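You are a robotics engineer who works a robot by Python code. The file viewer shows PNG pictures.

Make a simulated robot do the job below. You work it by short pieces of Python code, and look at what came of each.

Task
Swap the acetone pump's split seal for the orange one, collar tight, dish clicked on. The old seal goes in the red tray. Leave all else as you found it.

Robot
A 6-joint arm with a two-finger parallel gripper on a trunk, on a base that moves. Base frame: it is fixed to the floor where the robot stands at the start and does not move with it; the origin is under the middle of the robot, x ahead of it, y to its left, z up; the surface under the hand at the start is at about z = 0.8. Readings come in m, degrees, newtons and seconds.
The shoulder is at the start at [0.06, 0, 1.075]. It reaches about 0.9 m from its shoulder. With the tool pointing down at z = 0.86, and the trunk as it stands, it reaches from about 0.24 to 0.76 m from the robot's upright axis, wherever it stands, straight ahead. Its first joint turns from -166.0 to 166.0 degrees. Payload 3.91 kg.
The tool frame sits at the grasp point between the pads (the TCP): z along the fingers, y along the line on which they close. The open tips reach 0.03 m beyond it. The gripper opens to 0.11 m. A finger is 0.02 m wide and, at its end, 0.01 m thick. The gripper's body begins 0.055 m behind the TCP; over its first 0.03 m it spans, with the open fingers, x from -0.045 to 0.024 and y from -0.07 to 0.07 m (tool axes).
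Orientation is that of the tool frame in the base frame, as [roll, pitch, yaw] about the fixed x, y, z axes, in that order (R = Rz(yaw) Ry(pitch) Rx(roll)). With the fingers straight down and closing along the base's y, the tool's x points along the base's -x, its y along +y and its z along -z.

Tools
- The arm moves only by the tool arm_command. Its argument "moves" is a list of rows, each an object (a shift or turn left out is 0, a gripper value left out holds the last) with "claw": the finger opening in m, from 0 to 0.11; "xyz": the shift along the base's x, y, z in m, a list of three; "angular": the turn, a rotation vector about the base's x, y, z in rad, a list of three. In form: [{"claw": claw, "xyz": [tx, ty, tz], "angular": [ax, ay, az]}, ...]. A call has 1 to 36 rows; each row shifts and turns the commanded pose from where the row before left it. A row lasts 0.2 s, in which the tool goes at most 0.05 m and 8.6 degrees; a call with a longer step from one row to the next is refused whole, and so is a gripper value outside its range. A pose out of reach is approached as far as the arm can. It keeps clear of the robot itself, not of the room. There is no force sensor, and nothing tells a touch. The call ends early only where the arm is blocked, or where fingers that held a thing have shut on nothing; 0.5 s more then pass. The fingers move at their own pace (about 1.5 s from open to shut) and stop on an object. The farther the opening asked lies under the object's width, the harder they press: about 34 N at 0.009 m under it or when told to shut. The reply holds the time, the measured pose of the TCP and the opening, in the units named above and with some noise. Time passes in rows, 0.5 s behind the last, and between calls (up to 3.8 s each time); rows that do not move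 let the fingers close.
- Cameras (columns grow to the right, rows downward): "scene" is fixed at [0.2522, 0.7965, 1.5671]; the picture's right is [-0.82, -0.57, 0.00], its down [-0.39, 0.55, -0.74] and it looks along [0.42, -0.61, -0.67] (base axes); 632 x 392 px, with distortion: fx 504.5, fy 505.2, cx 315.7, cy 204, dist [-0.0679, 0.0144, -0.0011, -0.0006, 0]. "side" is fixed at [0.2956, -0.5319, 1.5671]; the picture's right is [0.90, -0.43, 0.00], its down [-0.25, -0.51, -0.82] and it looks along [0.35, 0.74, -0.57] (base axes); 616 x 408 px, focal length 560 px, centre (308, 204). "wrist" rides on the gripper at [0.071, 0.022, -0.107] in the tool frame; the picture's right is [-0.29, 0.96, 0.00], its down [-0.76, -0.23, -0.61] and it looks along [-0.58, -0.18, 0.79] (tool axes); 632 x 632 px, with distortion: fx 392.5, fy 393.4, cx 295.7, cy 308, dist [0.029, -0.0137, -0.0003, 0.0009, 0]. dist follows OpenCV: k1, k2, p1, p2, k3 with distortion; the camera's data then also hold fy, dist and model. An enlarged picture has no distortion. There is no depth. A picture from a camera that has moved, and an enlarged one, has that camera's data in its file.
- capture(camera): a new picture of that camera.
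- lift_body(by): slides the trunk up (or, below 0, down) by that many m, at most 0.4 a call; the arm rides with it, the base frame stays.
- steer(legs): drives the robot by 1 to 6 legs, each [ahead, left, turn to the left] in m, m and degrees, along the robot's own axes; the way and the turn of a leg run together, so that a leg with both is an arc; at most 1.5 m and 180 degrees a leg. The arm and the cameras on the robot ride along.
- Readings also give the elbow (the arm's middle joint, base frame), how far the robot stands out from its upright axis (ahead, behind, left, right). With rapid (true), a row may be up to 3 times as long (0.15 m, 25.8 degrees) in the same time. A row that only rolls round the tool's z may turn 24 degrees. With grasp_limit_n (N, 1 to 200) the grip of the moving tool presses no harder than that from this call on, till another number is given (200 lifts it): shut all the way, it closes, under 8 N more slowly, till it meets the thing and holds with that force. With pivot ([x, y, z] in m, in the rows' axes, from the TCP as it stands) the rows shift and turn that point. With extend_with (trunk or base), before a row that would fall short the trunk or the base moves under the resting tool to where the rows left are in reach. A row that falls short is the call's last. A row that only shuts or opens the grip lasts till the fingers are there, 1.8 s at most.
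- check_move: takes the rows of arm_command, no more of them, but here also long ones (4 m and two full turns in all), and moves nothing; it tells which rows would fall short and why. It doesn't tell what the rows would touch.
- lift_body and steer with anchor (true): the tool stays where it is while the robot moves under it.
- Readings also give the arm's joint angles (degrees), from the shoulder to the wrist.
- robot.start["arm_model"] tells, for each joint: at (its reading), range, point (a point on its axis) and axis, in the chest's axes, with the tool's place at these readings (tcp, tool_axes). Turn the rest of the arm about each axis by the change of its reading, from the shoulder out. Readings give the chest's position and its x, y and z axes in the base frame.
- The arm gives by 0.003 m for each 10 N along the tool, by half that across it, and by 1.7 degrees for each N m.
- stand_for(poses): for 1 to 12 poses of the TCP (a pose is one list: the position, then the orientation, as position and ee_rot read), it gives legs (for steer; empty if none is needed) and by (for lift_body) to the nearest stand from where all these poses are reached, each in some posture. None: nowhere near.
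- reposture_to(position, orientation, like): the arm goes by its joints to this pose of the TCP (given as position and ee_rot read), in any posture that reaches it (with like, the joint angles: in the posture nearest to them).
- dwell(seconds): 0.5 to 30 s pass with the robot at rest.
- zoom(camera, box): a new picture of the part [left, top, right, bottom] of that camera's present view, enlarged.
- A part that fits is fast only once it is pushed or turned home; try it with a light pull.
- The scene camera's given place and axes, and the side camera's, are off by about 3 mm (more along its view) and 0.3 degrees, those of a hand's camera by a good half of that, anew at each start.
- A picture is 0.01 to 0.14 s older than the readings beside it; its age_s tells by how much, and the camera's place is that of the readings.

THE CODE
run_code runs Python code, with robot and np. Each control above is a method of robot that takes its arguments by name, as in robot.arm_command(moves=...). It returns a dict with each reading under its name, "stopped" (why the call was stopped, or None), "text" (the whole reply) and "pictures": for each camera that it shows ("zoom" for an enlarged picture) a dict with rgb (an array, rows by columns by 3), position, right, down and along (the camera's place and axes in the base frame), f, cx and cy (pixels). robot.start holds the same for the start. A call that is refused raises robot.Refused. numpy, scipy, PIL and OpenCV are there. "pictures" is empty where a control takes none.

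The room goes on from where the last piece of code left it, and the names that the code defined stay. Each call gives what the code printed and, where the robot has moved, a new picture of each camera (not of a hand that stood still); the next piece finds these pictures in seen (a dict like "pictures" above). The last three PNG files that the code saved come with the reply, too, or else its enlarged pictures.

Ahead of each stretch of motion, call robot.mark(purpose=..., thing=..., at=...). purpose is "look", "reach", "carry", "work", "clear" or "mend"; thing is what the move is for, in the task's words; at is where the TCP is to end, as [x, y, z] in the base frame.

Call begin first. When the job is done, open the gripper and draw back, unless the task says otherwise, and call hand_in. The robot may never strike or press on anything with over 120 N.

Request:
begin()

```text
The code runs in /workdir/runs/start0.
clock: 0.0
position: [0.3704, -0.2633, 1.1088]
ee_rot: [-180.0, 0.1, 179.9]
grip_width: 0.1099
joint angles: [40.3, 18.9, 0.0, 86.0, 0.0, 75.1, -40.3]
elbow: [0.1292, -0.0589, 1.4291]
trunk travel left (down, up): [-0.515, 0.075]
robot x, y, heading: [-0.0003, -0.0008, -0.1]
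stands out: [0.425, 0.296, 0.296, 0.333]
chest position: [0.0011, -0.0008, 1.0753]
chest axes: [[1.0, 0.0, -0.0003], [0.0, 1.0, 0.0001], [0.0003, -0.0001, 1.0]]
at 0 s; pictures: scene, wrist, side
```

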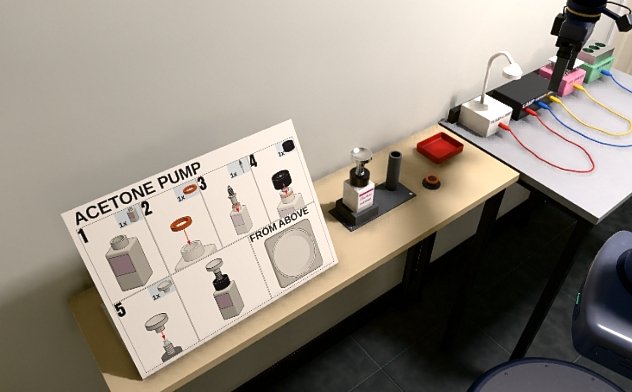

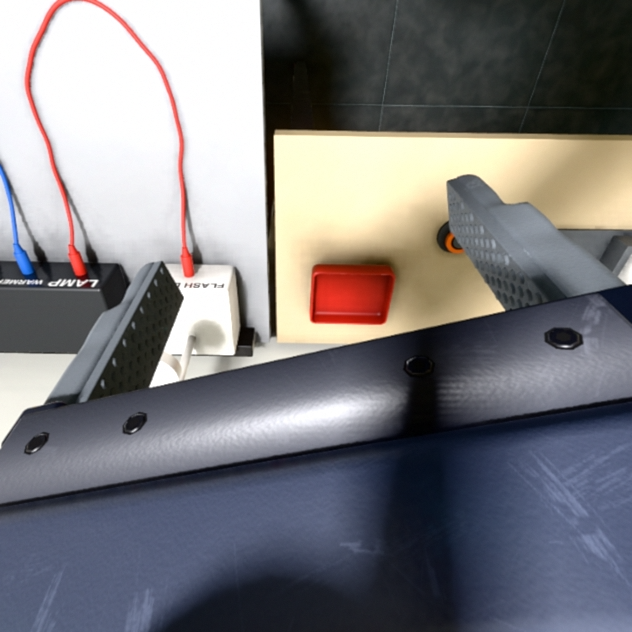

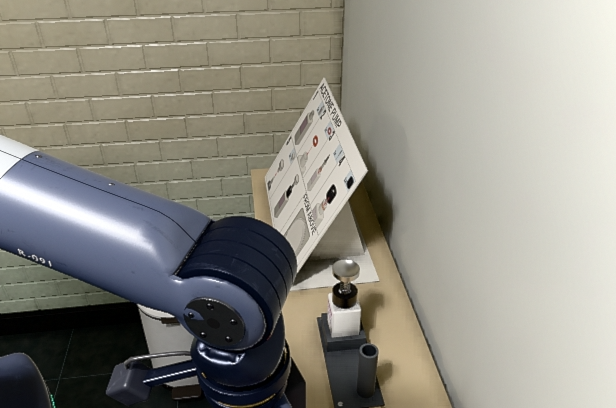

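```python
from PIL import Image
import cv2
def save(p,name):
    Image.fromarray(np.asarray(p['rgb']).astype(np.uint8)).save(name)
def Z(cam,box,name):
    r=robot.zoom(camera=cam,box=box)
    p=r['pictures']['zoom']; save(p,name); return p
print(robot.start.keys()); print(robot.start['text']); print(robot.start['arm_model'])
a=Z('scene',[55,110,345,385],'a.png')
b=Z('scene',[320,120,470,240],'b.png')
c=Z('side',[290,250,410,408],'c.png')
for k,v in b.items():
    if k!='rgb': print(k,v)
print(b['rgb'].shape)
```

```text
dict_keys(['stopped', 'text', 'clock', 'position', 'ee_rot', 'grip_width', 'joint angles', 'elbow', 'trunk travel left (down, up)', 'robot x, y, heading', 'stands out', 'chest position', 'chest axes', 'pictures', 'arm_model'])
clock: 0.0
position: [0.3704, -0.2633, 1.1088]
ee_rot: [-180.0, 0.1, 179.9]
grip_width: 0.1099
joint angles: [40.3, 18.9, 0.0, 86.0, 0.0, 75.1, -40.3]
elbow: [0.1292, -0.0589, 1.4291]
trunk travel left (down, up): [-0.515, 0.075]
robot x, y, heading: [-0.0003, -0.0008, -0.1]
stands out: [0.425, 0.296, 0.296, 0.333]
chest position: [0.0011, -0.0008, 1.0753]
chest axes: [[1.0, 0.0, -0.0003], [0.0, 1.0, 0.0001], [0.0003, -0.0001, 1.0]]
{'at': [40.33, 18.89, 0.0, 85.96, 0.0, 75.15, -40.33], 'range': [[-164.0, 164.0], [-84.0, 118.0], [0.0, 0.0], [2.0, 152.0], [-164.0, 164.0], [-115.0, 115.0], [-172.0, 172.0]], 'point': [[0.0597, 0.0001, -0.1654], [0.0596, 0.0001, 0.0002], [0.0866, -0.0228, 0.1035], [0.1277, -0.0578, 0.3543], [0.2011, -0.1201, 0.2978], [0.3695, -0.263, 0.2393], [0.3695, -0.263, 0.1693]], 'axis': [[0.0003, -0.0001, -1.0], [0.6472, 0.7624, 0.0002], [0.0, 0.0, 0.0], [0.6472, 0.7624, 0.0002], [0.737, -0.6256, -0.256], [0.6471, 0.7624, 0.0001], [0.0003, -0.0002, -1.0]], 'slides': [False, False, False, False, False, False, False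], 'tcp': [0.3696, -0.263, 0.0343], 'tool_axes': [[-1.0, -0.0001, -0.0003], [-0.0001, 1.0, -0.0002], [0.0003, -0.0002, -1.0]]}
position [0.2522 0.7965 1.5671]
right [-0.8188 -0.5741  0.    ]
down [-0.3865  0.5512 -0.7395]
along [ 0.4245 -0.6055 -0.6732]
f 1627.3
cx 58.0
cy 272.3
age_s 0.063
(389, 632, 3)
at 0 s; pictures: a.png, b.png, c.png
```

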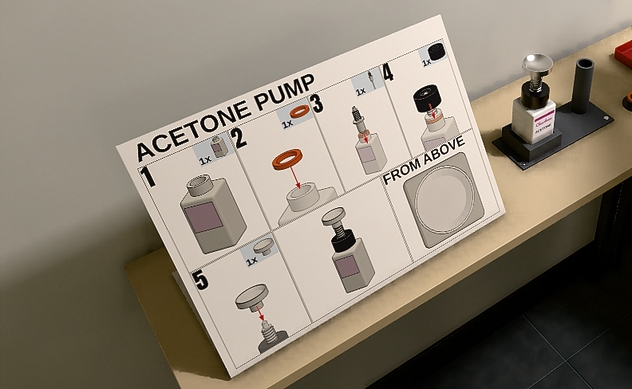

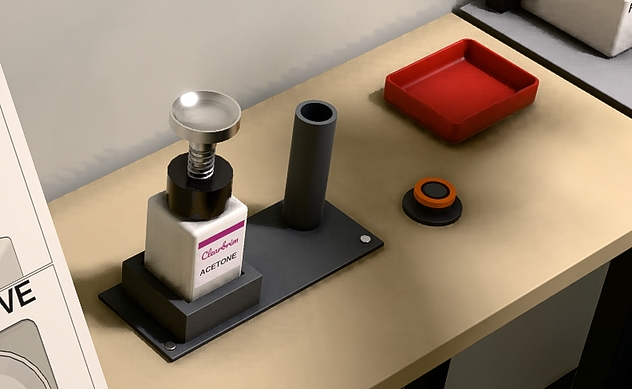

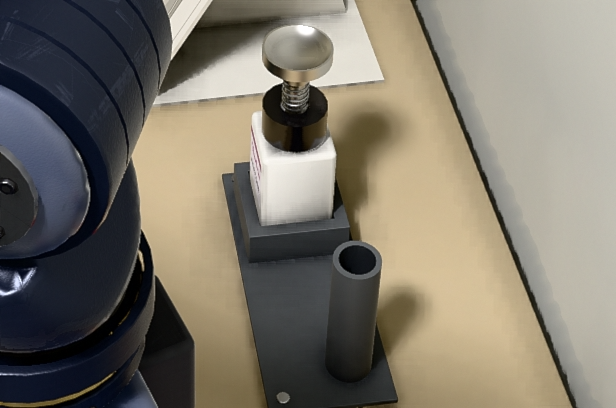

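```python
a=Z('scene',[140,175,230,275],'a.png')
b=Z('scene',[215,135,315,245],'b.png')
c=Z('scene',[105,250,260,375],'c.png')
```

```text
at 0 s; pictures: a.png, b.png, c.png
```

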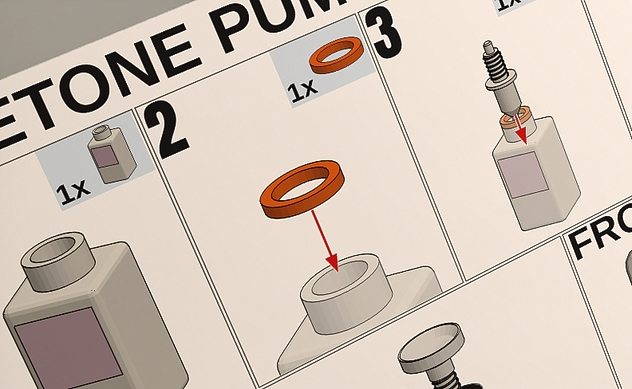

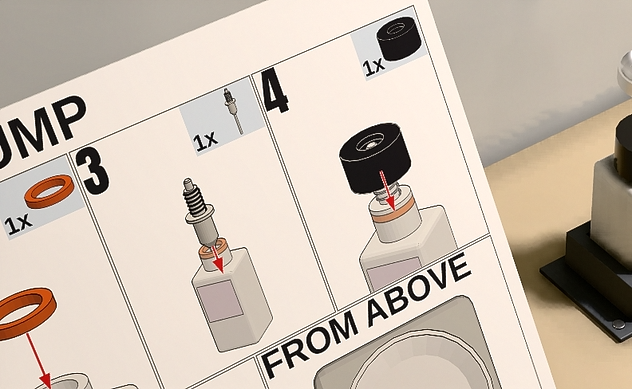

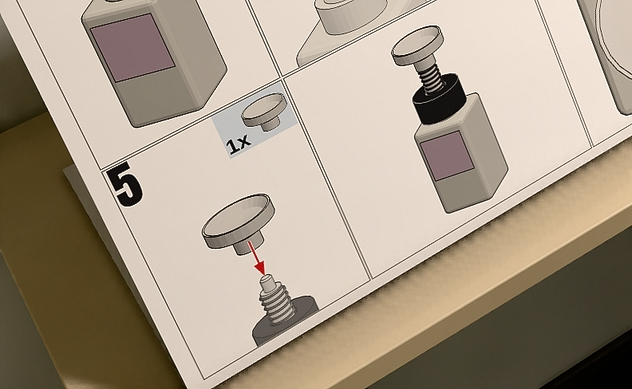

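```python
sp=Z('scene',[330,140,395,230],'a.png')
ss=Z('scene',[385,140,470,195],'b.png')
dp=Z('side',[315,255,380,345],'c.png')
for p in (sp,ss,dp): print({k:v for k,v in p.items() if k!='rgb'}, p['rgb'].shape)
```

```text
{'position': array([0.2522, 0.7965, 1.5671]), 'right': array([-0.8188, -0.5741,  0.    ]), 'down': array([-0.3865,  0.5512, -0.7395]), 'along': array([ 0.4245, -0.6055, -0.6732]), 'f': 2180.6, 'cx': 113.1, 'cy': 276.7, 'age_s': 0.063} (389, 632, 3)
{'position': array([0.2522, 0.7965, 1.5671]), 'right': array([-0.8188, -0.5741,  0.    ]), 'down': array([-0.3865,  0.5512, -0.7395]), 'along': array([ 0.4245, -0.6055, -0.6732]), 'f': 3552.5, 'cx': -476.0, 'cy': 452.7, 'age_s': 0.063} (389, 632, 3)
{'position': array([ 0.2956, -0.5319,  1.5671]), 'right': array([ 0.9027, -0.4304,  0.    ]), 'down': array([-0.2453, -0.5144, -0.8217]), 'along': array([ 0.3537,  0.7417, -0.5699]), 'f': 2540.9, 'cx': 128.9, 'cy': -231.2, 'age_s': 0.089} (408, 616, 3)
at 0 s; pictures: a.png, b.png, c.png
```

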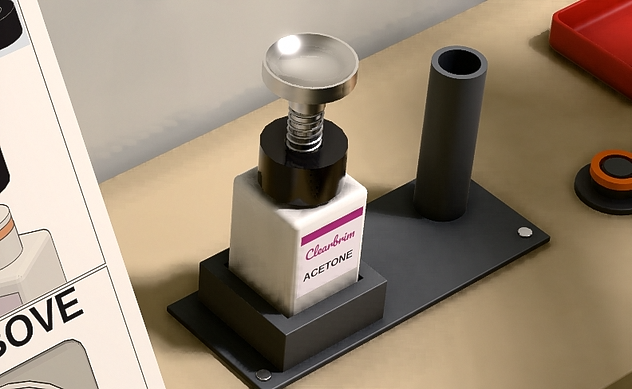

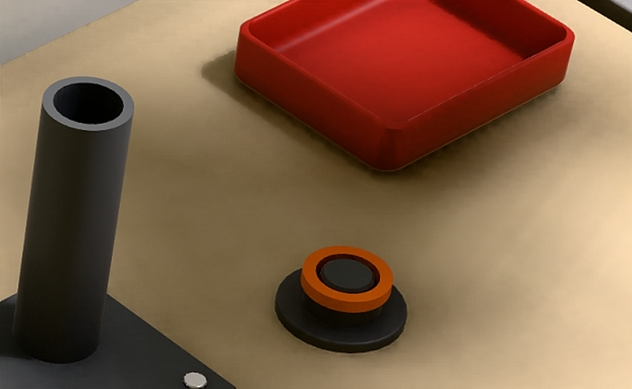

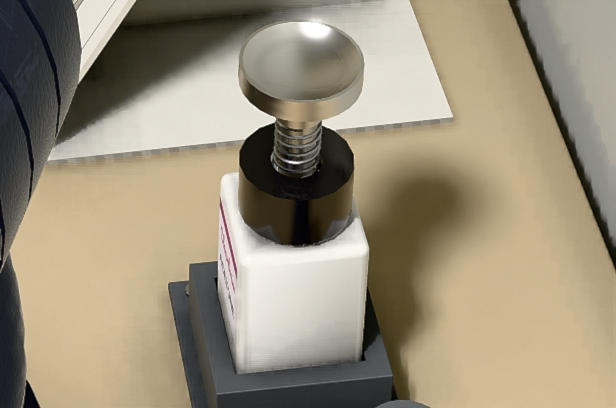

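```python
def ray(p,u,v):
    f=p['f']; fy=p.get('fy',f)
    if p.get('dist') is not None:
        K=np.array([[f,0,p['cx']],[0,fy,p['cy']],[0,0,1.]])
        x,y=cv2.undistortPoints(np.array([[[u,v]]],float),K,np.array(p['dist'],float))[0,0]
    else:
        x=(u-p['cx'])/f; y=(v-p['cy'])/fy
    d=np.array(p['along'])+x*np.array(p['right'])+y*np.array(p['down'])
    return np.array(p['position'],float), d/np.linalg.norm(d)
def onz(p,u,v,z):
    o,d=ray(p,u,v); return o+d*(z-o[2])/d[2]
def tri(*obs):
    A=np.zeros((3,3));b=np.zeros(3);rs=[]
    for p,u,v in obs:
        o,d=ray(p,u,v); M=np.eye(3)-np.outer(d,d);A+=M;b+=M@o;rs.append((o,M))
    X=np.linalg.solve(A,b)
    return X.round(4),[round(float(np.linalg.norm(M@(X-o))),4) for o,M in rs]
def proj(p,X):
    X=np.atleast_2d(X)-np.array(p['position'])
    c=np.stack([X@np.array(p['right']),X@np.array(p['down']),X@np.array(p['along'])],1)
    f=p['f']; fy=p.get('fy',f)
    if p.get('dist') is not None:
        K=np.array([[f,0,p['cx']],[0,fy,p['cy']],[0,0,1.]])
        return cv2.projectPoints(c,np.zeros(3),np.zeros(3),K,np.array(p['dist'],float))[0][:,0]
    return np.stack([p['cx']+f*c[:,0]/c[:,2],p['cy']+fy*c[:,1]/c[:,2]],1)
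np.set_printoptions(precision=4,suppress=True)
print('dish',tri((sp,311,61),(dp,301,59)))
print('collar top',tri((sp,304,143),(dp,297,162)))
dt=Z('side',[320,335,395,408],'c.png')
st=Z('scene',[375,140,425,205],'a.png')
print({k:v for k,v in robot.start['pictures']['wrist'].items() if k!='rgb'})
w=Z('wrist',[270,120,632,360],'b.png')
```

```text
dish (array([0.6501, 0.0696, 0.9555]), [0.0017, 0.0017])
collar top (array([0.6506, 0.069 , 0.9053]), [0.0013, 0.0013])
{'position': array([ 0.2995, -0.2405,  1.2166]), 'right': array([ 0.2897,  0.9571, -0.0004]), 'down': array([ 0.7601, -0.2299,  0.6078]), 'along': array([ 0.5817, -0.1765, -0.7941]), 'f': 392.5, 'cx': 295.7, 'cy': 308.0, 'fy': 393.4, 'dist': array([ 0.029 , -0.0137, -0.0003,  0.0009,  0.    ]), 'model': 'radial', 'age_s': 0.035}
at 0 s; pictures: c.png, a.png, b.png
```

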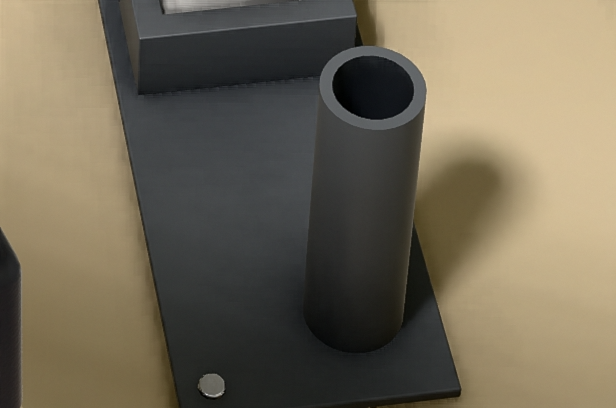

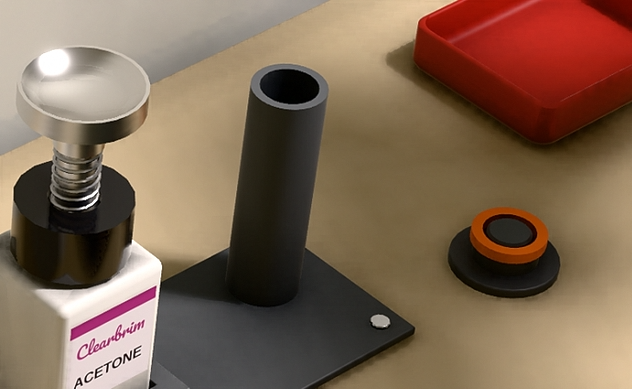

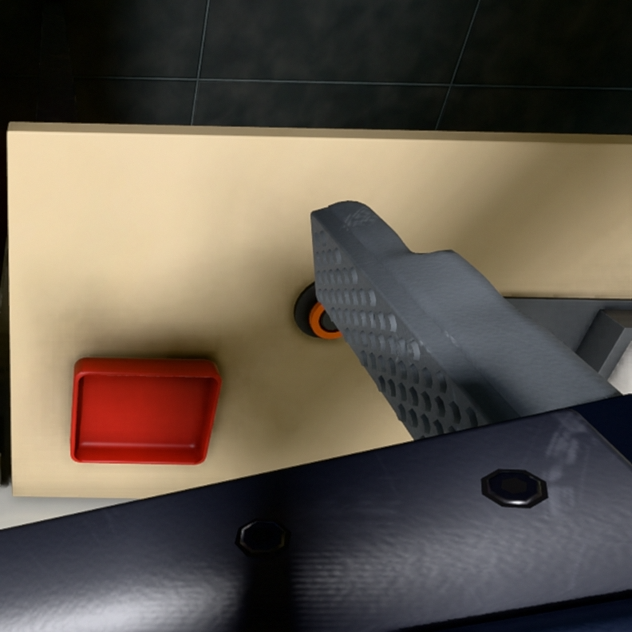

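```python
print('tube top',tri((st,289,86),(dt,373,87)))
print('screw',tri((st,380,321),(dt,211,384)))
print('plate corner',tri((sp,484,188),(dt,459,390)))
print('seal',tri((st,510,231),(w,332,321)))
print('tray near corner top (robot side,left)',tri((ss,392,127),(w,219,373)))
S=robot.start['pictures']['scene']; W0=robot.start['pictures']['wrist']; D0=robot.start['pictures']['side']
for z in (0.79,0.8):
  print(z)
  for uv in [(520,174),(442,124),(340,266),(200,363)]: print('bench scene',onz(S,*uv,z))
  for uv in [(9,132),(14,494),(630,143)]: print('bench wrist',onz(w,*uv,z))
print('tray')
for uv in [(77,372),(219,374),(203,462),(72,461)]: print(onz(w,*uv,0.82))
for uv in [(243,25),(392,127),(574,35)]: print(onz(ss,*uv,0.82))
# sizes
def size(p,X,px): return px*((np.array(X)-p['position'])@p['along'])/p['f']
print('dish d',size(sp,[.65,.069,.955],96),size(dp,[.65,.069,.955],125))
print('collar d',size(sp,[.65,.069,.905],89),size(dp,[.65,.069,.905],115))
print('spring d',size(sp,[.65,.069,.92],37),size(dp,[.65,.069,.92],49))
print('tube',size(st,[.646,-.03,.89],78),size(st,[.646,-.03,.89],60),size(dt,[.646,-.03,.89],106),size(dt,[.646,-.03,.89],82))
print('seal',size(ss,[.58,-.09,.82],91),size(ss,[.58,-.09,.82],65),size(ss,[.58,-.09,.82],52),size(ss,[.58,-.09,.80],132))
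```

```text
tube top (array([ 0.6283, -0.0498,  0.8911]), [0.0013, 0.0013])
screw (array([ 0.5791, -0.0546,  0.7953]), [0.001, 0.001])
plate corner (array([ 0.6308, -0.0867,  0.7897]), [0.0134, 0.0134])
seal (array([ 0.5599, -0.1232,  0.8063]), [0.0035, 0.0035])
tray near corner top (robot side,left) (array([ 0.5787, -0.2007,  0.8099]), [0.0014, 0.0014])
0.79
bench scene [ 0.3907 -0.2832  0.79  ]
bench scene [ 0.6436 -0.3756  0.79  ]
bench scene [0.5954 0.2214 0.79  ]
bench scene [0.6723 0.5424 0.79  ]
bench wrist [ 0.3942 -0.2915  0.79  ]
bench wrist [ 0.6631 -0.378   0.79  ]
bench wrist [0.5051 0.0539 0.79  ]
0.8
bench scene [ 0.3889 -0.2693  0.8   ]
bench scene [ 0.6386 -0.3605  0.8   ]
bench scene [0.591  0.2288 0.8   ]
bench scene [0.6669 0.5457 0.8   ]
bench wrist [ 0.392  -0.2903  0.8   ]
bench wrist [ 0.6546 -0.3748  0.8   ]
bench wrist [0.5003 0.047  0.8   ]
tray
[ 0.5451 -0.2929  0.82  ]
[ 0.5743 -0.2019  0.82  ]
[ 0.6477 -0.2244  0.82  ]
[ 0.6188 -0.3169  0.82  ]
[ 0.6427 -0.2114  0.82  ]
[ 0.5729 -0.1862  0.82  ]
[ 0.5427 -0.274   0.82  ]
dish d 0.04496816230395304 0.045253384627494196
collar d 0.043063048349078245 0.04292278484001731
spring d 0.017731274690452173 0.01812398516273761
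tube 0.029066948771022 0.022359191362324612 0.029847395135031603 0.023089494349741425
seal 0.030197772236453205 0.02156983731175229 0.01725586984940183 0.04430364285432793
at 0 s; pictures: none, as the robot has not moved
```

```python
print('poster top right',tri((S,291,120),(D0,368,172)))
print('poster top left',tri((S,61,212),(D0,324,78)))
a=Z('scene',[530,0,632,100],'a.png')
b=Z('side',[90,280,310,408],'b.png')
c=Z('scene',[215,150,260,240],'c.png')
print(onz(D0,450,400,0.79),onz(D0,380,225,0.79))
print(robot.check_move(moves=[{'xyz':[0.28,0.333,0]}]))
```

```text
poster top right (array([0.7461, 0.1738, 1.0566]), [0.0021, 0.0021])
poster top left (array([0.8658, 0.5751, 1.0636]), [0.0014, 0.0014])
[ 0.7458 -0.1214  0.79  ] [0.8913 0.3312 0.79  ]
{'stopped': None, 'text': 'every row is in reach', 'every row is in reach': '', 'pictures': {}}
at 0 s; pictures: scene, wrist, side, a.png, b.png, c.png
```

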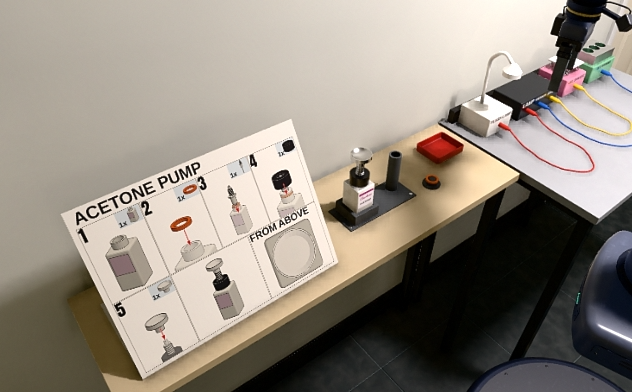

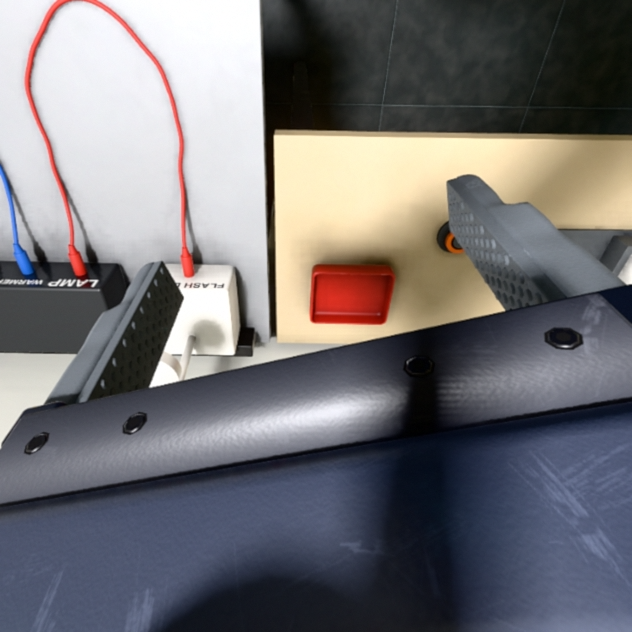

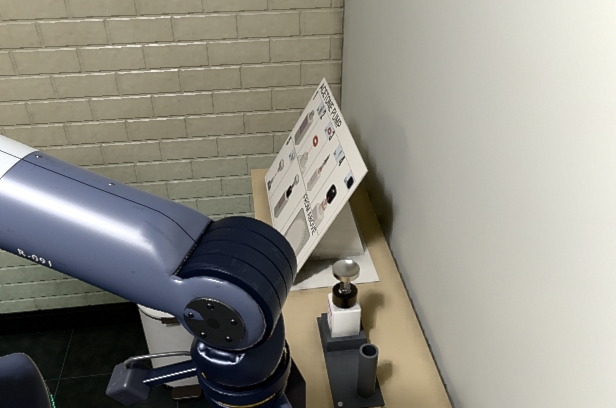

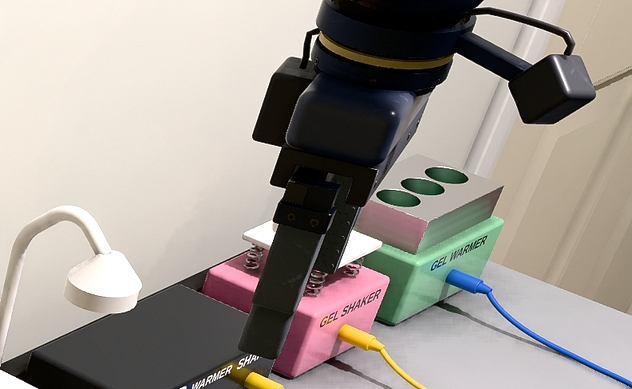

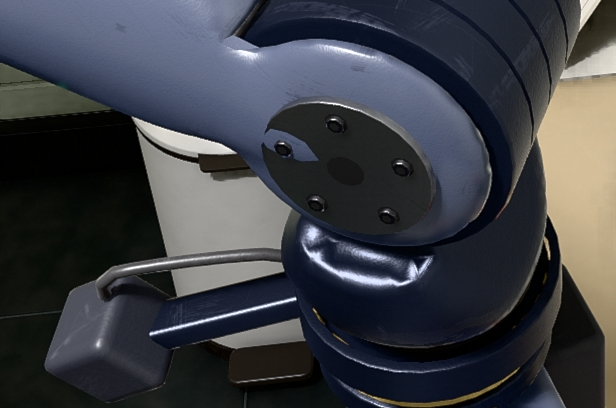

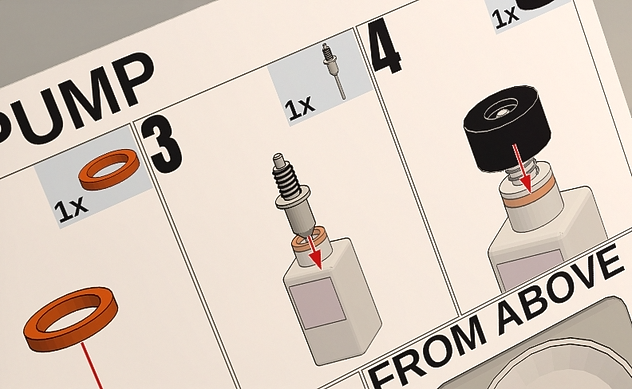

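```python
from scipy.spatial.transform import Rotation as Rot
cur={'p':np.array(robot.start['position'],float),'yaw':0.0,'claw':0.11}
LOG=[]
def plan(wps,v=0.035,w=8.0,blend=0.0,start=None):
    """wps: list of (pos, yaw_deg, claw). One flowing path with eased ends."""
    s0=start or cur
    pts=[np.r_[s0['p'],s0['yaw'],s0['claw']]]
    vs=[]
    for wp in wps:
        p,y,c=wp[:3]
        l=pts[-1]
        pts.append(np.r_[l[:3] if p is None else p, l[3] if y is None else y, l[4] if c is None else c])
        vs.append(wp[3] if len(wp)>3 else v)
    pts=np.array(pts,float)
    d=np.array([max(np.linalg.norm(b[:3]-a[:3])/vv,abs(b[3]-a[3])/w,1e-3) for a,b,vv in zip(pts[:-1],pts[1:],vs)])
    T=np.r_[0,np.cumsum(d)]
    k=max(blend,1.0)
    n=int(np.ceil(T[-1]+k))
    ts=np.linspace(-k/2,T[-1]+k/2,n+1)
    out=[]
    for t in ts:
        tt=np.clip(t+np.linspace(-k/2,k/2,21),0,T[-1])
        out.append([np.interp(tt,T,pts[:,j]).mean() for j in range(5)])
    out=np.array(out); out[0]=pts[0]; out[-1]=pts[-1]
    rows=[]
    for a,b in zip(out[:-1],out[1:]):
        r={'xyz':[float(x) for x in b[:3]-a[:3]],'angular':[0,0,float(np.radians(b[3]-a[3]))]}
        if abs(b[4]-a[4])>1e-7: r['claw']=float(np.clip(b[4],0,0.11))
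        rows.append(r)
    return rows,out
def rep(r):
    LOG.append(r)
    print('t',r['clock'],'pos',r['position'],'rot',r['ee_rot'],'grip',r['grip_width'],'stopped',r['stopped'],'| cmd',cur['p'].round(4),round(cur['yaw'],1),'J',r['joint angles'])
def go(wps,v=0.035,w=8.0,blend=0.0,**kw):
    rows,out=plan(wps,v,w,blend)
    assert len(rows)<=36,len(rows)
    r=robot.arm_command(moves=rows,**kw)
    cur['p']=out[-1,:3].copy();cur['yaw']=out[-1,3];cur['claw']=out[-1,4]
    rep(r)
    if r['stopped']: print(r['text']); raise RuntimeError('stopped')
    return r
def grip(c,**kw):
    r=robot.arm_command(moves=[{'claw':c}],**kw); cur['claw']=c; rep(r); return r
robot.mark(purpose='reach',thing='dish',at=[0.650,0.069,0.972])
r=go([([0.650,0.069,1.015],0,0.07)],blend=3)
print(r['text'])
w1=Z('wrist',[195,110,395,310],'a.png')
s1=Z('scene',[310,90,410,220],'b.png')
d1=Z('side',[290,190,410,330],'c.png')
```

```text
t 4.4 pos [0.6508, 0.0685, 1.0162] rot [-179.8, -0.2, 179.9] grip 0.0689 stopped None | cmd [0.65  0.069 1.015] 0.0 J [-6.7, 52.5, 0.0, 49.4, -0.2, 78.1, 6.9]
clock: 4.4
position: [0.6508, 0.0685, 1.0162]
ee_rot: [-179.8, -0.2, 179.9]
grip_width: 0.0689
joint angles: [-6.7, 52.5, 0.0, 49.4, -0.2, 78.1, 6.9]
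elbow: [0.3274, 0.032, 1.3224]
joints allow a turn about the tool's z of: [160.0, -170.0]
trunk travel left (down, up): [-0.515, 0.075]
robot x, y, heading: [-0.0003, -0.0008, -0.1]
stands out: [0.695, 0.296, 0.296, 0.296]
chest position: [0.0027, 0.0015, 1.0758]
chest axes: [[1.0, 0.0, -0.0011], [0.0, 1.0, -0.0006], [0.0011, 0.0006, 1.0]]
at 4 s; pictures: scene, wrist, side, a.png, b.png, c.png
```

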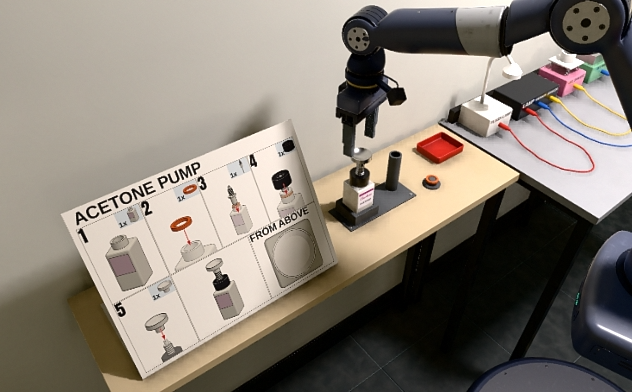

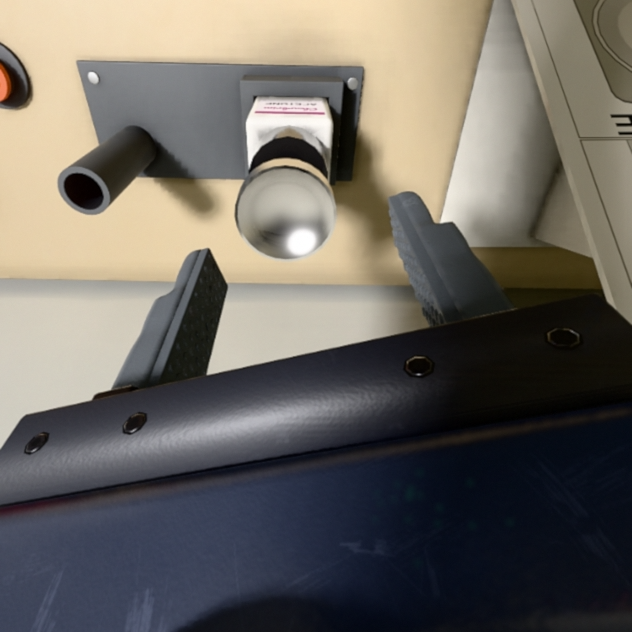

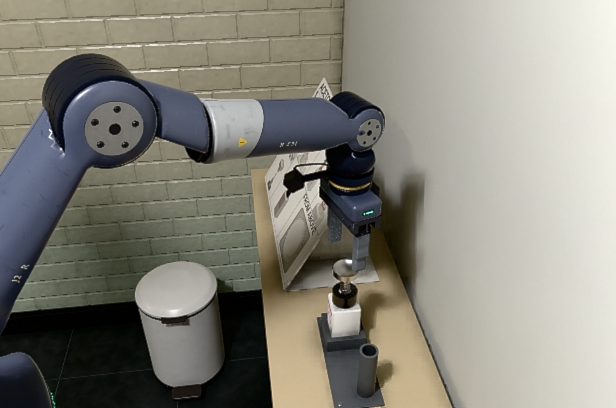

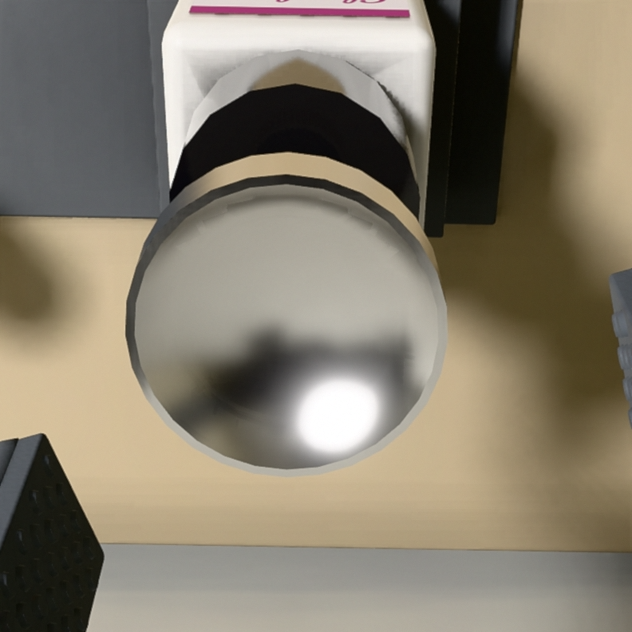

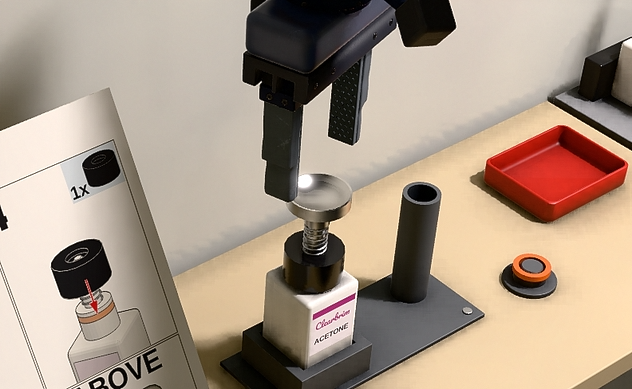

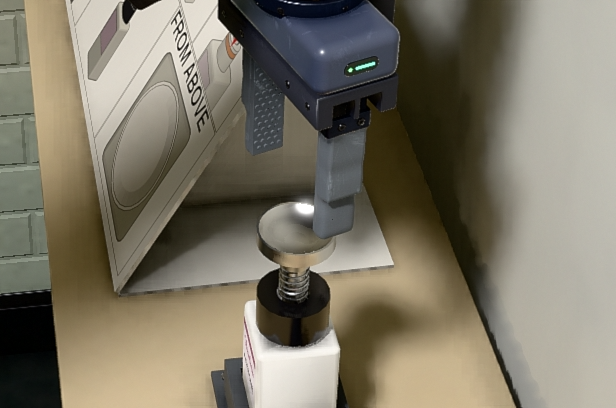

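```python
def circ(p,uvs,z):
    P=np.array([onz(p,u,v,z)[:2] for u,v in uvs])
    A=np.c_[2*P,np.ones(len(P))]; s=np.linalg.lstsq(A,(P**2).sum(1),rcond=None)[0]
    r=np.sqrt(s[2]+s[0]**2+s[1]**2); res=np.linalg.norm(P-s[:2],axis=1)-r
    return np.r_[s[:2],z].round(4),round(2*r,4),round(res.std(),5)
def ring(c,d,n=72):
    a=np.linspace(0,2*np.pi,n+1); return np.array(c)+np.stack([np.cos(a),np.sin(a),0*a],1)*d/2
def overlay(p,polys,name,s=1):
    im=np.ascontiguousarray(p['rgb']).astype(np.uint8).copy()
    if s!=1: im=cv2.resize(im,None,fx=s,fy=s,interpolation=cv2.INTER_CUBIC)
    cols=[(0,255,0),(0,255,255),(255,0,255),(255,255,0),(0,128,255)]
    for i,P in enumerate(polys):
        uv=(proj(p,P)+0.5)*s-0.5
        cv2.polylines(im,[np.round(uv*16).astype(np.int32)],False,cols[i%5],1,cv2.LINE_AA,4)
    Image.fromarray(im).save(name)
def toolR(r): return Rot.from_euler('xyz',r['ee_rot'],degrees=True).as_matrix()
def fingers(r):
    R=toolR(r);o=np.array(r['position']);h=r['grip_width']/2;out=[]
    for s in(1,-1):
        P=np.array([[-.01,s*h,-.02],[-.01,s*h,.03],[.01,s*h,.03],[.01,s*(h+.01),.03],[-.01,s*(h+.01),.03],[-.01,s*h,.03],[.01,s*h,.03],[.01,s*h,-.02]])
        out.append(o+P@R.T)
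    return out
def ZA(cam,X,half,name='z.png'):
    p=robot.capture(camera=cam)['pictures'][cam]
    u,v=proj(p,X)[0]; H,Wd=p['rgb'].shape[:2]
    hx=half*Wd/H
    u=np.clip(u,hx,Wd-hx); v=np.clip(v,half,H-half)
    return Z(cam,[int(round(u-hx)),int(round(v-half)),int(round(u+hx)),int(round(v+half))],name)
pts=[(288,175),(126,320),(447,325),(290,476),(180,208),(402,217),(172,437),(400,438)]
for z in(0.95,0.955,0.96): print(circ(w1,pts,z))
r1=LOG[-1]
w1b=Z('wrist',[170,90,440,360],'z.png')
s1=ZA('scene',[.65,.069,.975],33); d1=ZA('side',[.65,.069,.975],35)
overlay(w1b,fingers(r1),'a.png',1.5);overlay(s1,fingers(r1),'b.png',1.5);overlay(d1,fingers(r1),'c.png',1.5)
print(w1['position'],w1b['position'],w1['along'],w1b['along'])
```

```text
(array([0.6517, 0.0629, 0.95  ]), np.float64(0.0483), np.float64(0.00034))
(array([0.6496, 0.0637, 0.955 ]), np.float64(0.0469), np.float64(0.00033))
(array([0.6475, 0.0645, 0.96  ]), np.float64(0.0455), np.float64(0.00032))
[0.5782 0.0914 1.1226] [0.5782 0.0914 1.1226] [ 0.5798 -0.1824 -0.7941] [ 0.5798 -0.1824 -0.7941]
at 4 s; pictures: a.png, b.png, c.png
```

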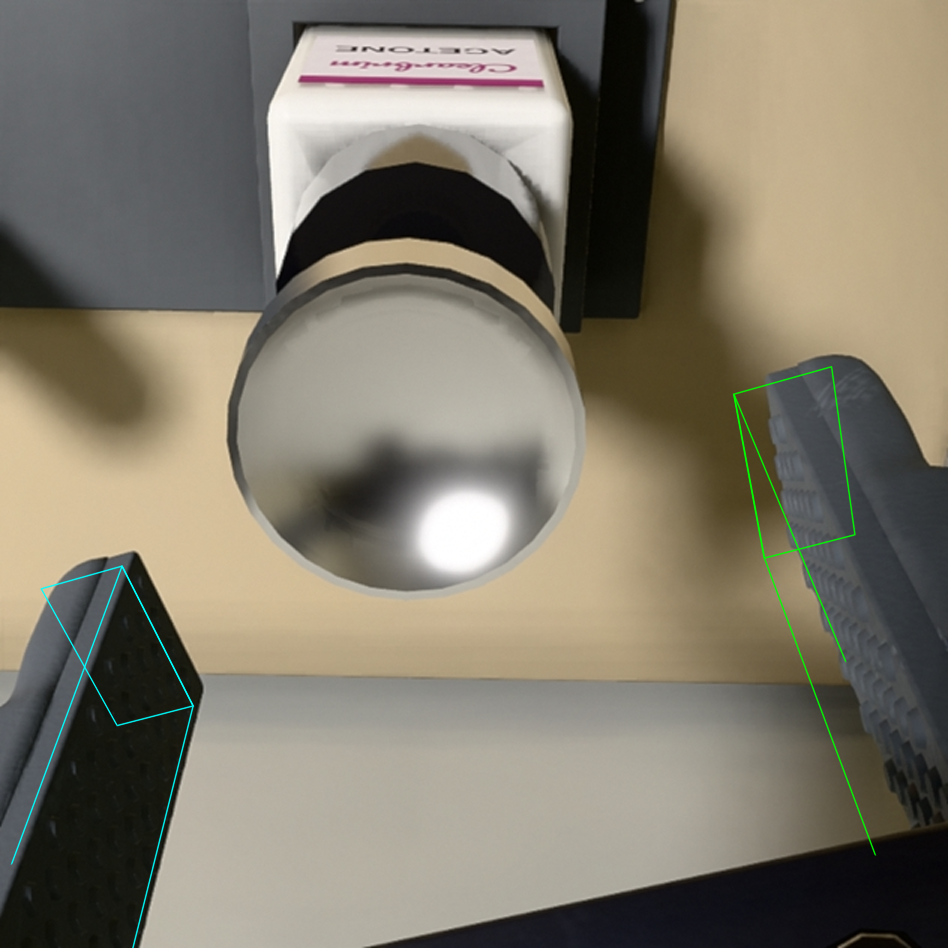

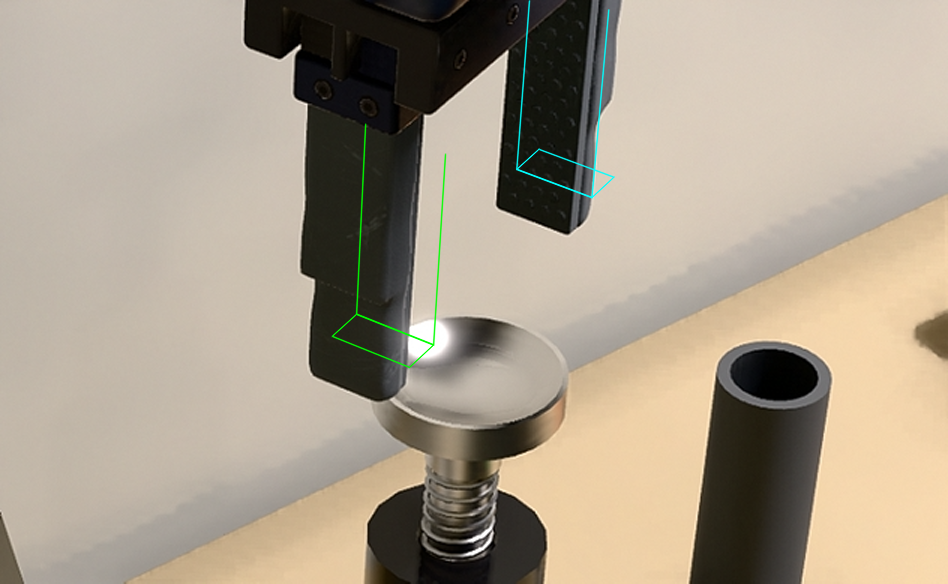

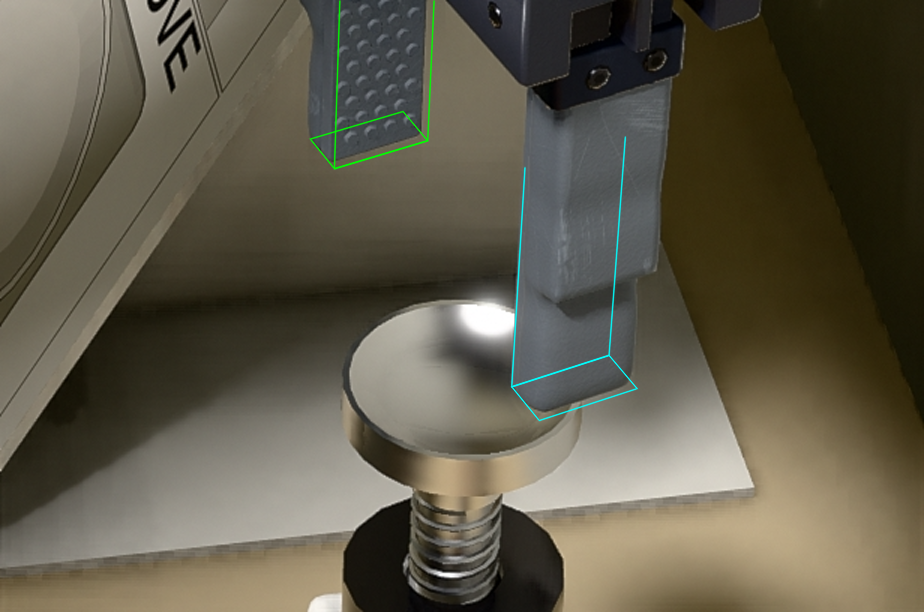

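```python
c=robot.capture(camera='wrist'); print(c['text'])
for p in (seen['wrist'],c['pictures']['wrist'],r1['pictures'].get('wrist'),w1,W0,w):
    if p: print(p['position'],p['right'],p['down'],p['along'])
wa=Z('wrist',[165,225,270,330],'a.png')
wb=Z('wrist',[360,170,465,275],'b.png')
wc=Z('wrist',[30,40,230,240],'c.png')
W1=seen['wrist']
```

```text
taken
[0.5782 0.0914 1.1226] [ 0.2941  0.9558 -0.0048] [ 0.7599 -0.2308  0.6077] [ 0.5798 -0.1824 -0.7941]
[0.5782 0.0914 1.1226] [ 0.2941  0.9558 -0.0048] [ 0.7599 -0.2308  0.6077] [ 0.5798 -0.1824 -0.7941]
[0.5782 0.0914 1.1226] [ 0.2941  0.9558 -0.0048] [ 0.7599 -0.2308  0.6077] [ 0.5798 -0.1824 -0.7941]
[ 0.2995 -0.2405  1.2166] [ 0.2897  0.9571 -0.0004] [ 0.7601 -0.2299  0.6078] [ 0.5817 -0.1765 -0.7941]
[ 0.2995 -0.2405  1.2166] [ 0.2897  0.9571 -0.0004] [ 0.7601 -0.2299  0.6078] [ 0.5817 -0.1765 -0.7941]
at 4 s; pictures: a.png, b.png, c.png
```

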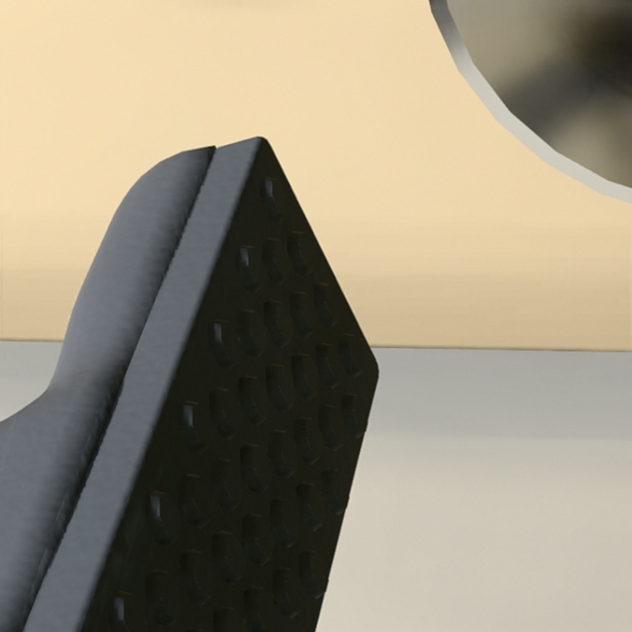

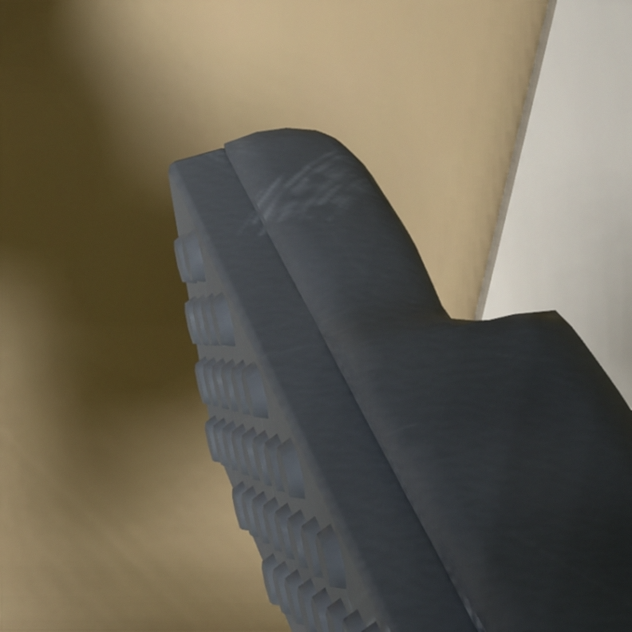

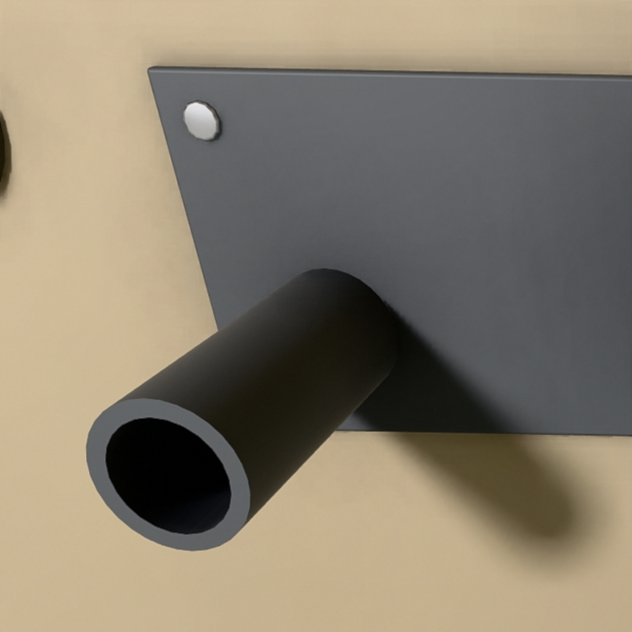

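```python
wd=Z('wrist',[220,40,380,200],'a.png')
s2=ZA('scene',[.63,.06,.81],33,'b.png')
d2=ZA('side',[.63,.06,.82],35,'c.png')
```

```text
at 4 s; pictures: a.png, b.png, c.png
```

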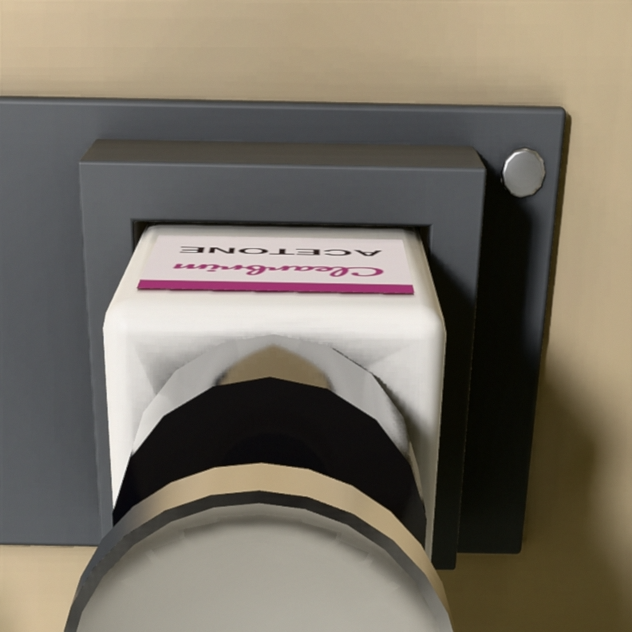

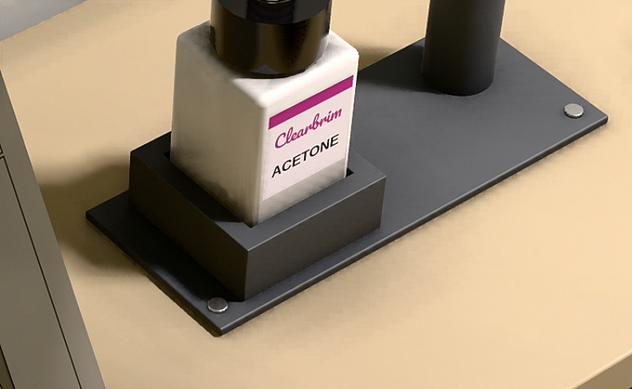

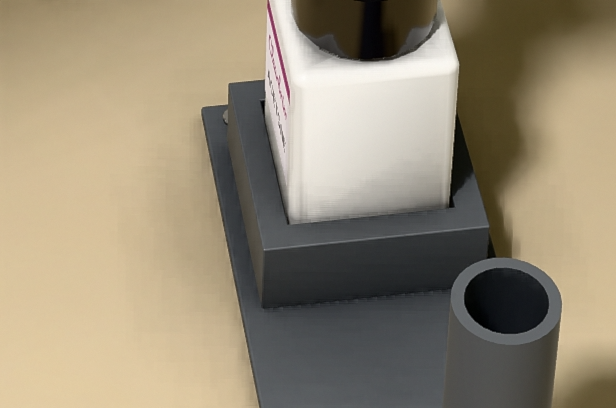

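```python
from scipy.optimize import least_squares
def camR(p):
    M=np.stack([p['right'],p['down'],p['along']],1); U,_,Vt=np.linalg.svd(M); return U@Vt
Rt0=np.diag([-1.,1,-1])
Rm=Rt0.T@camR(W0); tm=np.array([0.0713,0.0224,-0.1072])
def toolpose(p):
    R=camR(p)@Rm.T; return np.array(p['position'])-R@tm,R
def camname(p):
    if np.allclose(p['position'],S['position']): return 'scene'
    if np.allclose(p['position'],D0['position']): return 'side'
    return 'wrist'
CAL={k:np.zeros(6) for k in('scene','side','wrist')}
def C(p,cal=None):
    if p.get('cal'): return p
    c=(cal or CAL)[camname(p)]; R=camR(p); q=dict(p)
    q['position']=np.array(p['position'])+R@c[:3]
    R2=R@Rot.from_rotvec(c[3:]).as_matrix()
    q['right'],q['down'],q['along']=R2.T; q['cal']=True
    return q
PT={ # name: list of (pic,u,v)
 'screwR':[(st,380,321),(dt,211,384),(wc,201,121),(s2,574,109)],
 'screwL':[(wd,523,173),(s2,217,303)],
 'sockFR':[(wd,80,162),(s2,386,177),(d2,265,250)],
 'sockFL':[(wd,486,169),(s2,248,250),(d2,229,83)],
 'sockBL':[(wd,456,569),(s2,130,151)],
 'inFR':[(wd,131,219),(s2,354,172),(d2,288,225)],
 'inFL':[(wd,431,224),(s2,251,227),(d2,260,100)],
 'plFR':[(wc,148,69),(s2,608,116)],
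 'plFL':[(wd,566,109),(s2,221,332),(d2,201,107)],
 'plBL':[(wd,521,553),(s2,85,212)],
 'stripeR':[(wd,137,289),(s2,353,76),(d2,289,92)],
 'stripeL':[(wd,414,294),(s2,269,118)],
}
CI={ # name: (guess xyz d, list of (pic, pts))
 'dish':([.65,.065,.957,.046],[(w1,[(288,175),(126,320),(447,325),(290,476),(172,437),(400,438)]),
        (sp,[(263,60),(359,62),(311,32),(311,89)]),(dp,[(239,60),(364,60),(301,20),(301,100)])]),
 'tubeo':([.628,-.052,.892,.030],[(wc,[(86,455),(250,497),(145,398),(192,551)]),(st,[(250,85),(328,87),(289,63),(289,109)]),(dt,[(320,87),(426,88),(373,45),(373,130)])]),
 'tubei':([.628,-.052,.892,.023],[(wc,[(106,461),(231,492),(152,417),(186,534)]),(st,[(259,85),(319,87),(289,68),(289,104)]),(dt,[(332,87),(414,88),(373,55),(373,120)])]),
}
FO=[ # pic, wrist pic for the tool pose, width, sy, sx, u, v
 (wa,wa,.0692,-1,1,262,135),(wa,wa,.0692,-1,-1,380,369),(wb,wb,.0692,1,1,169,163),
 (s1,wa,.0692,-1,-1,497/1.5,207/1.5),(s1,wa,.0692,-1,1,570/1.5,235/1.5),
 (d1,wa,.0692,1,1,333/1.5,161/1.5),(d1,wa,.0692,1,-1,422/1.5,134/1.5),
 (w,w,.11,1,1,311,212),(W0,W0,.11,-1,1,163,261),(W0,W0,.11,-1,-1,183.5,297)]
EXTRA=[]
def solve(verbose=True):
    global CAL,FP,SOL
    pn=list(PT);cn=list(CI)
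    x0=np.r_[np.zeros(18),[0.0008,0.01,0.03],np.concatenate([tri(*PT[k])[0] for k in pn]),np.concatenate([CI[k][0] for k in cn])]
    def res(x,lab=None):
        cal={k:x[6*i:6*i+6] for i,k in enumerate(('scene','side','wrist'))}
        cache={}
        def CC(p):
            if id(p) not in cache: cache[id(p)]=C(p,cal)
            return cache[id(p)]
        R=[]
        def add(n,v):
            R.extend(v)
            if lab is not None: lab.append((n,np.round(v,1)))
        for k,s in(('scene',1),('side',1),('wrist',.6)):
            add(k,cal[k]/(s*np.array([.003,.003,.006,.0052,.0052,.0052])))
        e,hx,tz=x[18:21]; add('fp',[(e-.0008)/.0005,(hx-.01)/.0005,(tz-.03)/.001])
        def pr(n,p,X,u,v):
            q=CC(p); dep=(X-q['position'])@q['along']; sg=np.hypot(1.2,0.00025*q['f']/dep)
            add(n,(proj(q,X)[0]-[u,v])/sg)
        for p,wp,wd_,sy,sx,u,v in FO:
            o,Rt=toolpose(wp); pr('f',p,o+Rt@[sx*hx,sy*(wd_/2+e),tz],u,v)
        i=21; sol={}
        for k in pn:
            X=x[i:i+3];i+=3; sol[k]=X
            for p,u,v in PT[k]: pr(k,p,X,u,v)
        for k in cn:
            X=x[i:i+4];i+=4; sol[k]=X
            for p,uvs in CI[k][1]:
                q=CC(p); P=np.array([onz(q,u,v,X[2]) for u,v in uvs])
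                add(k,(np.linalg.norm(P[:,:2]-X[:2],axis=1)-X[3]/2)/0.0004)
        for fn in EXTRA: add('x',fn(sol))
        if lab is not None: lab.append(sol)
        return np.array(R)
    s=least_squares(res,x0,x_scale=0.001,loss='soft_l1',f_scale=2)
    x=s.x; CAL={k:x[6*i:6*i+6] for i,k in enumerate(('scene','side','wrist'))}; FP=x[18:21]
    lab=[];res(x,lab); SOL=lab.pop()
    if verbose:
        for l in lab:
            if np.abs(l[1]).max()>1.5: print(l)
    print(CAL,FP,'cost',s.cost)
    for k,v in SOL.items(): print(k,v)
solve()
print(toolpose(W0)[0],toolpose(wa)[0],Rot.from_matrix(toolpose(wa)[1]@Rt0.T).as_rotvec(degrees=True))
print('seal',tri((C(st),510,231),(C(w),332,321)))
print('collar top',tri((C(sp),304,143),(C(dp),297,162)))
```

```text
('dish', array([ 0.1, -0.2, -0.2, -0.4,  2. ,  0.8]))
('dish', array([ 0.4, -0. , -1.4, -2. ]))
{'scene': array([ 0.0017, -0.0034,  0.0009,  0.0043,  0.0051, -0.0024]), 'side': array([-0.0013,  0.002 , -0.0026,  0.0001,  0.0004, -0.0003]), 'wrist': array([-0.0028,  0.0003, -0.    , -0.0003, -0.0016, -0.0018])} [0.0008 0.0097 0.0302] cost 13.248113782794583
screwR [ 0.5748 -0.0621  0.8036]
screwL [0.6314 0.112  0.8043]
sockFR [0.6042 0.0402 0.8278]
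sockFL [0.6248 0.1043 0.8286]
sockBL [0.6891 0.0838 0.8287]
inFR [0.6146 0.0454 0.8285]
inFL [0.6301 0.0936 0.8289]
plFR [ 0.5628 -0.0684  0.8014]
plFL [0.624  0.1216 0.8018]
plBL [0.6999 0.0971 0.8019]
stripeR [0.6168 0.0505 0.8781]
stripeL [0.6292 0.0883 0.8785]
dish [0.6463 0.0618 0.9615 0.0447]
tubeo [ 0.6238 -0.057   0.8985  0.0291]
tubei [ 0.6238 -0.0571  0.8984  0.0224]
[ 0.3708 -0.2629  1.1094] [0.6492 0.0682 1.0154] [-0.2385  0.0784 -0.2603]
seal (array([ 0.5548, -0.1293,  0.8152]), [0.0022, 0.0022])
collar top (array([0.6464, 0.0615, 0.9116]), [0.0001, 0.0001])
at 4 s; pictures: none, as the robot has not moved
```

```python
AX=np.array([0.6464,0.0618])
def zfront(p,u,v,c,d):
    o,dd=ray(C(p),u,v); a=dd[:2]@dd[:2]; m=o[:2]-np.array(c[:2]); b=m@dd[:2]; cc=m@m-d*d/4
    t=(-b-np.sqrt(max(b*b-a*cc,0)))/a; return (o+t*dd).round(4)
print('rim bottom',zfront(dp,301,121,AX,.0447),zfront(sp,309,103,AX,.0447),zfront(w1,290,153,AX,.0447))
print('collar top',zfront(dp,297,199,AX,.043),zfront(w1,296,84,AX,.043))
print('collar bottom',zfront(dp,296,246,AX,.043),zfront(sp,301,208,AX,.043),zfront(w1,298,49,AX,.043))
s3=ZA('scene',[.65,.069,.925],26); d3=ZA('side',[.646,.062,.925],30)
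for p,n in((s3,'a.png'),(d3,'b.png')):
    overlay(C(p),[ring([*AX,.9615],.0447),ring([*AX,.9116],.043),ring([*AX,.938],.016)],n,2)
```

```text
rim bottom [0.6357 0.0422 0.9523] [0.635  0.081  0.9532] [0.6252 0.0688 0.952 ]
collar top [0.6362 0.0429 0.9134] [0.626  0.0685 0.9134]
collar bottom [0.6367 0.0426 0.8895] [0.6352 0.0801 0.8889] [0.6259 0.0684 0.8903]
at 4 s; pictures: z.png, a.png, b.png
```

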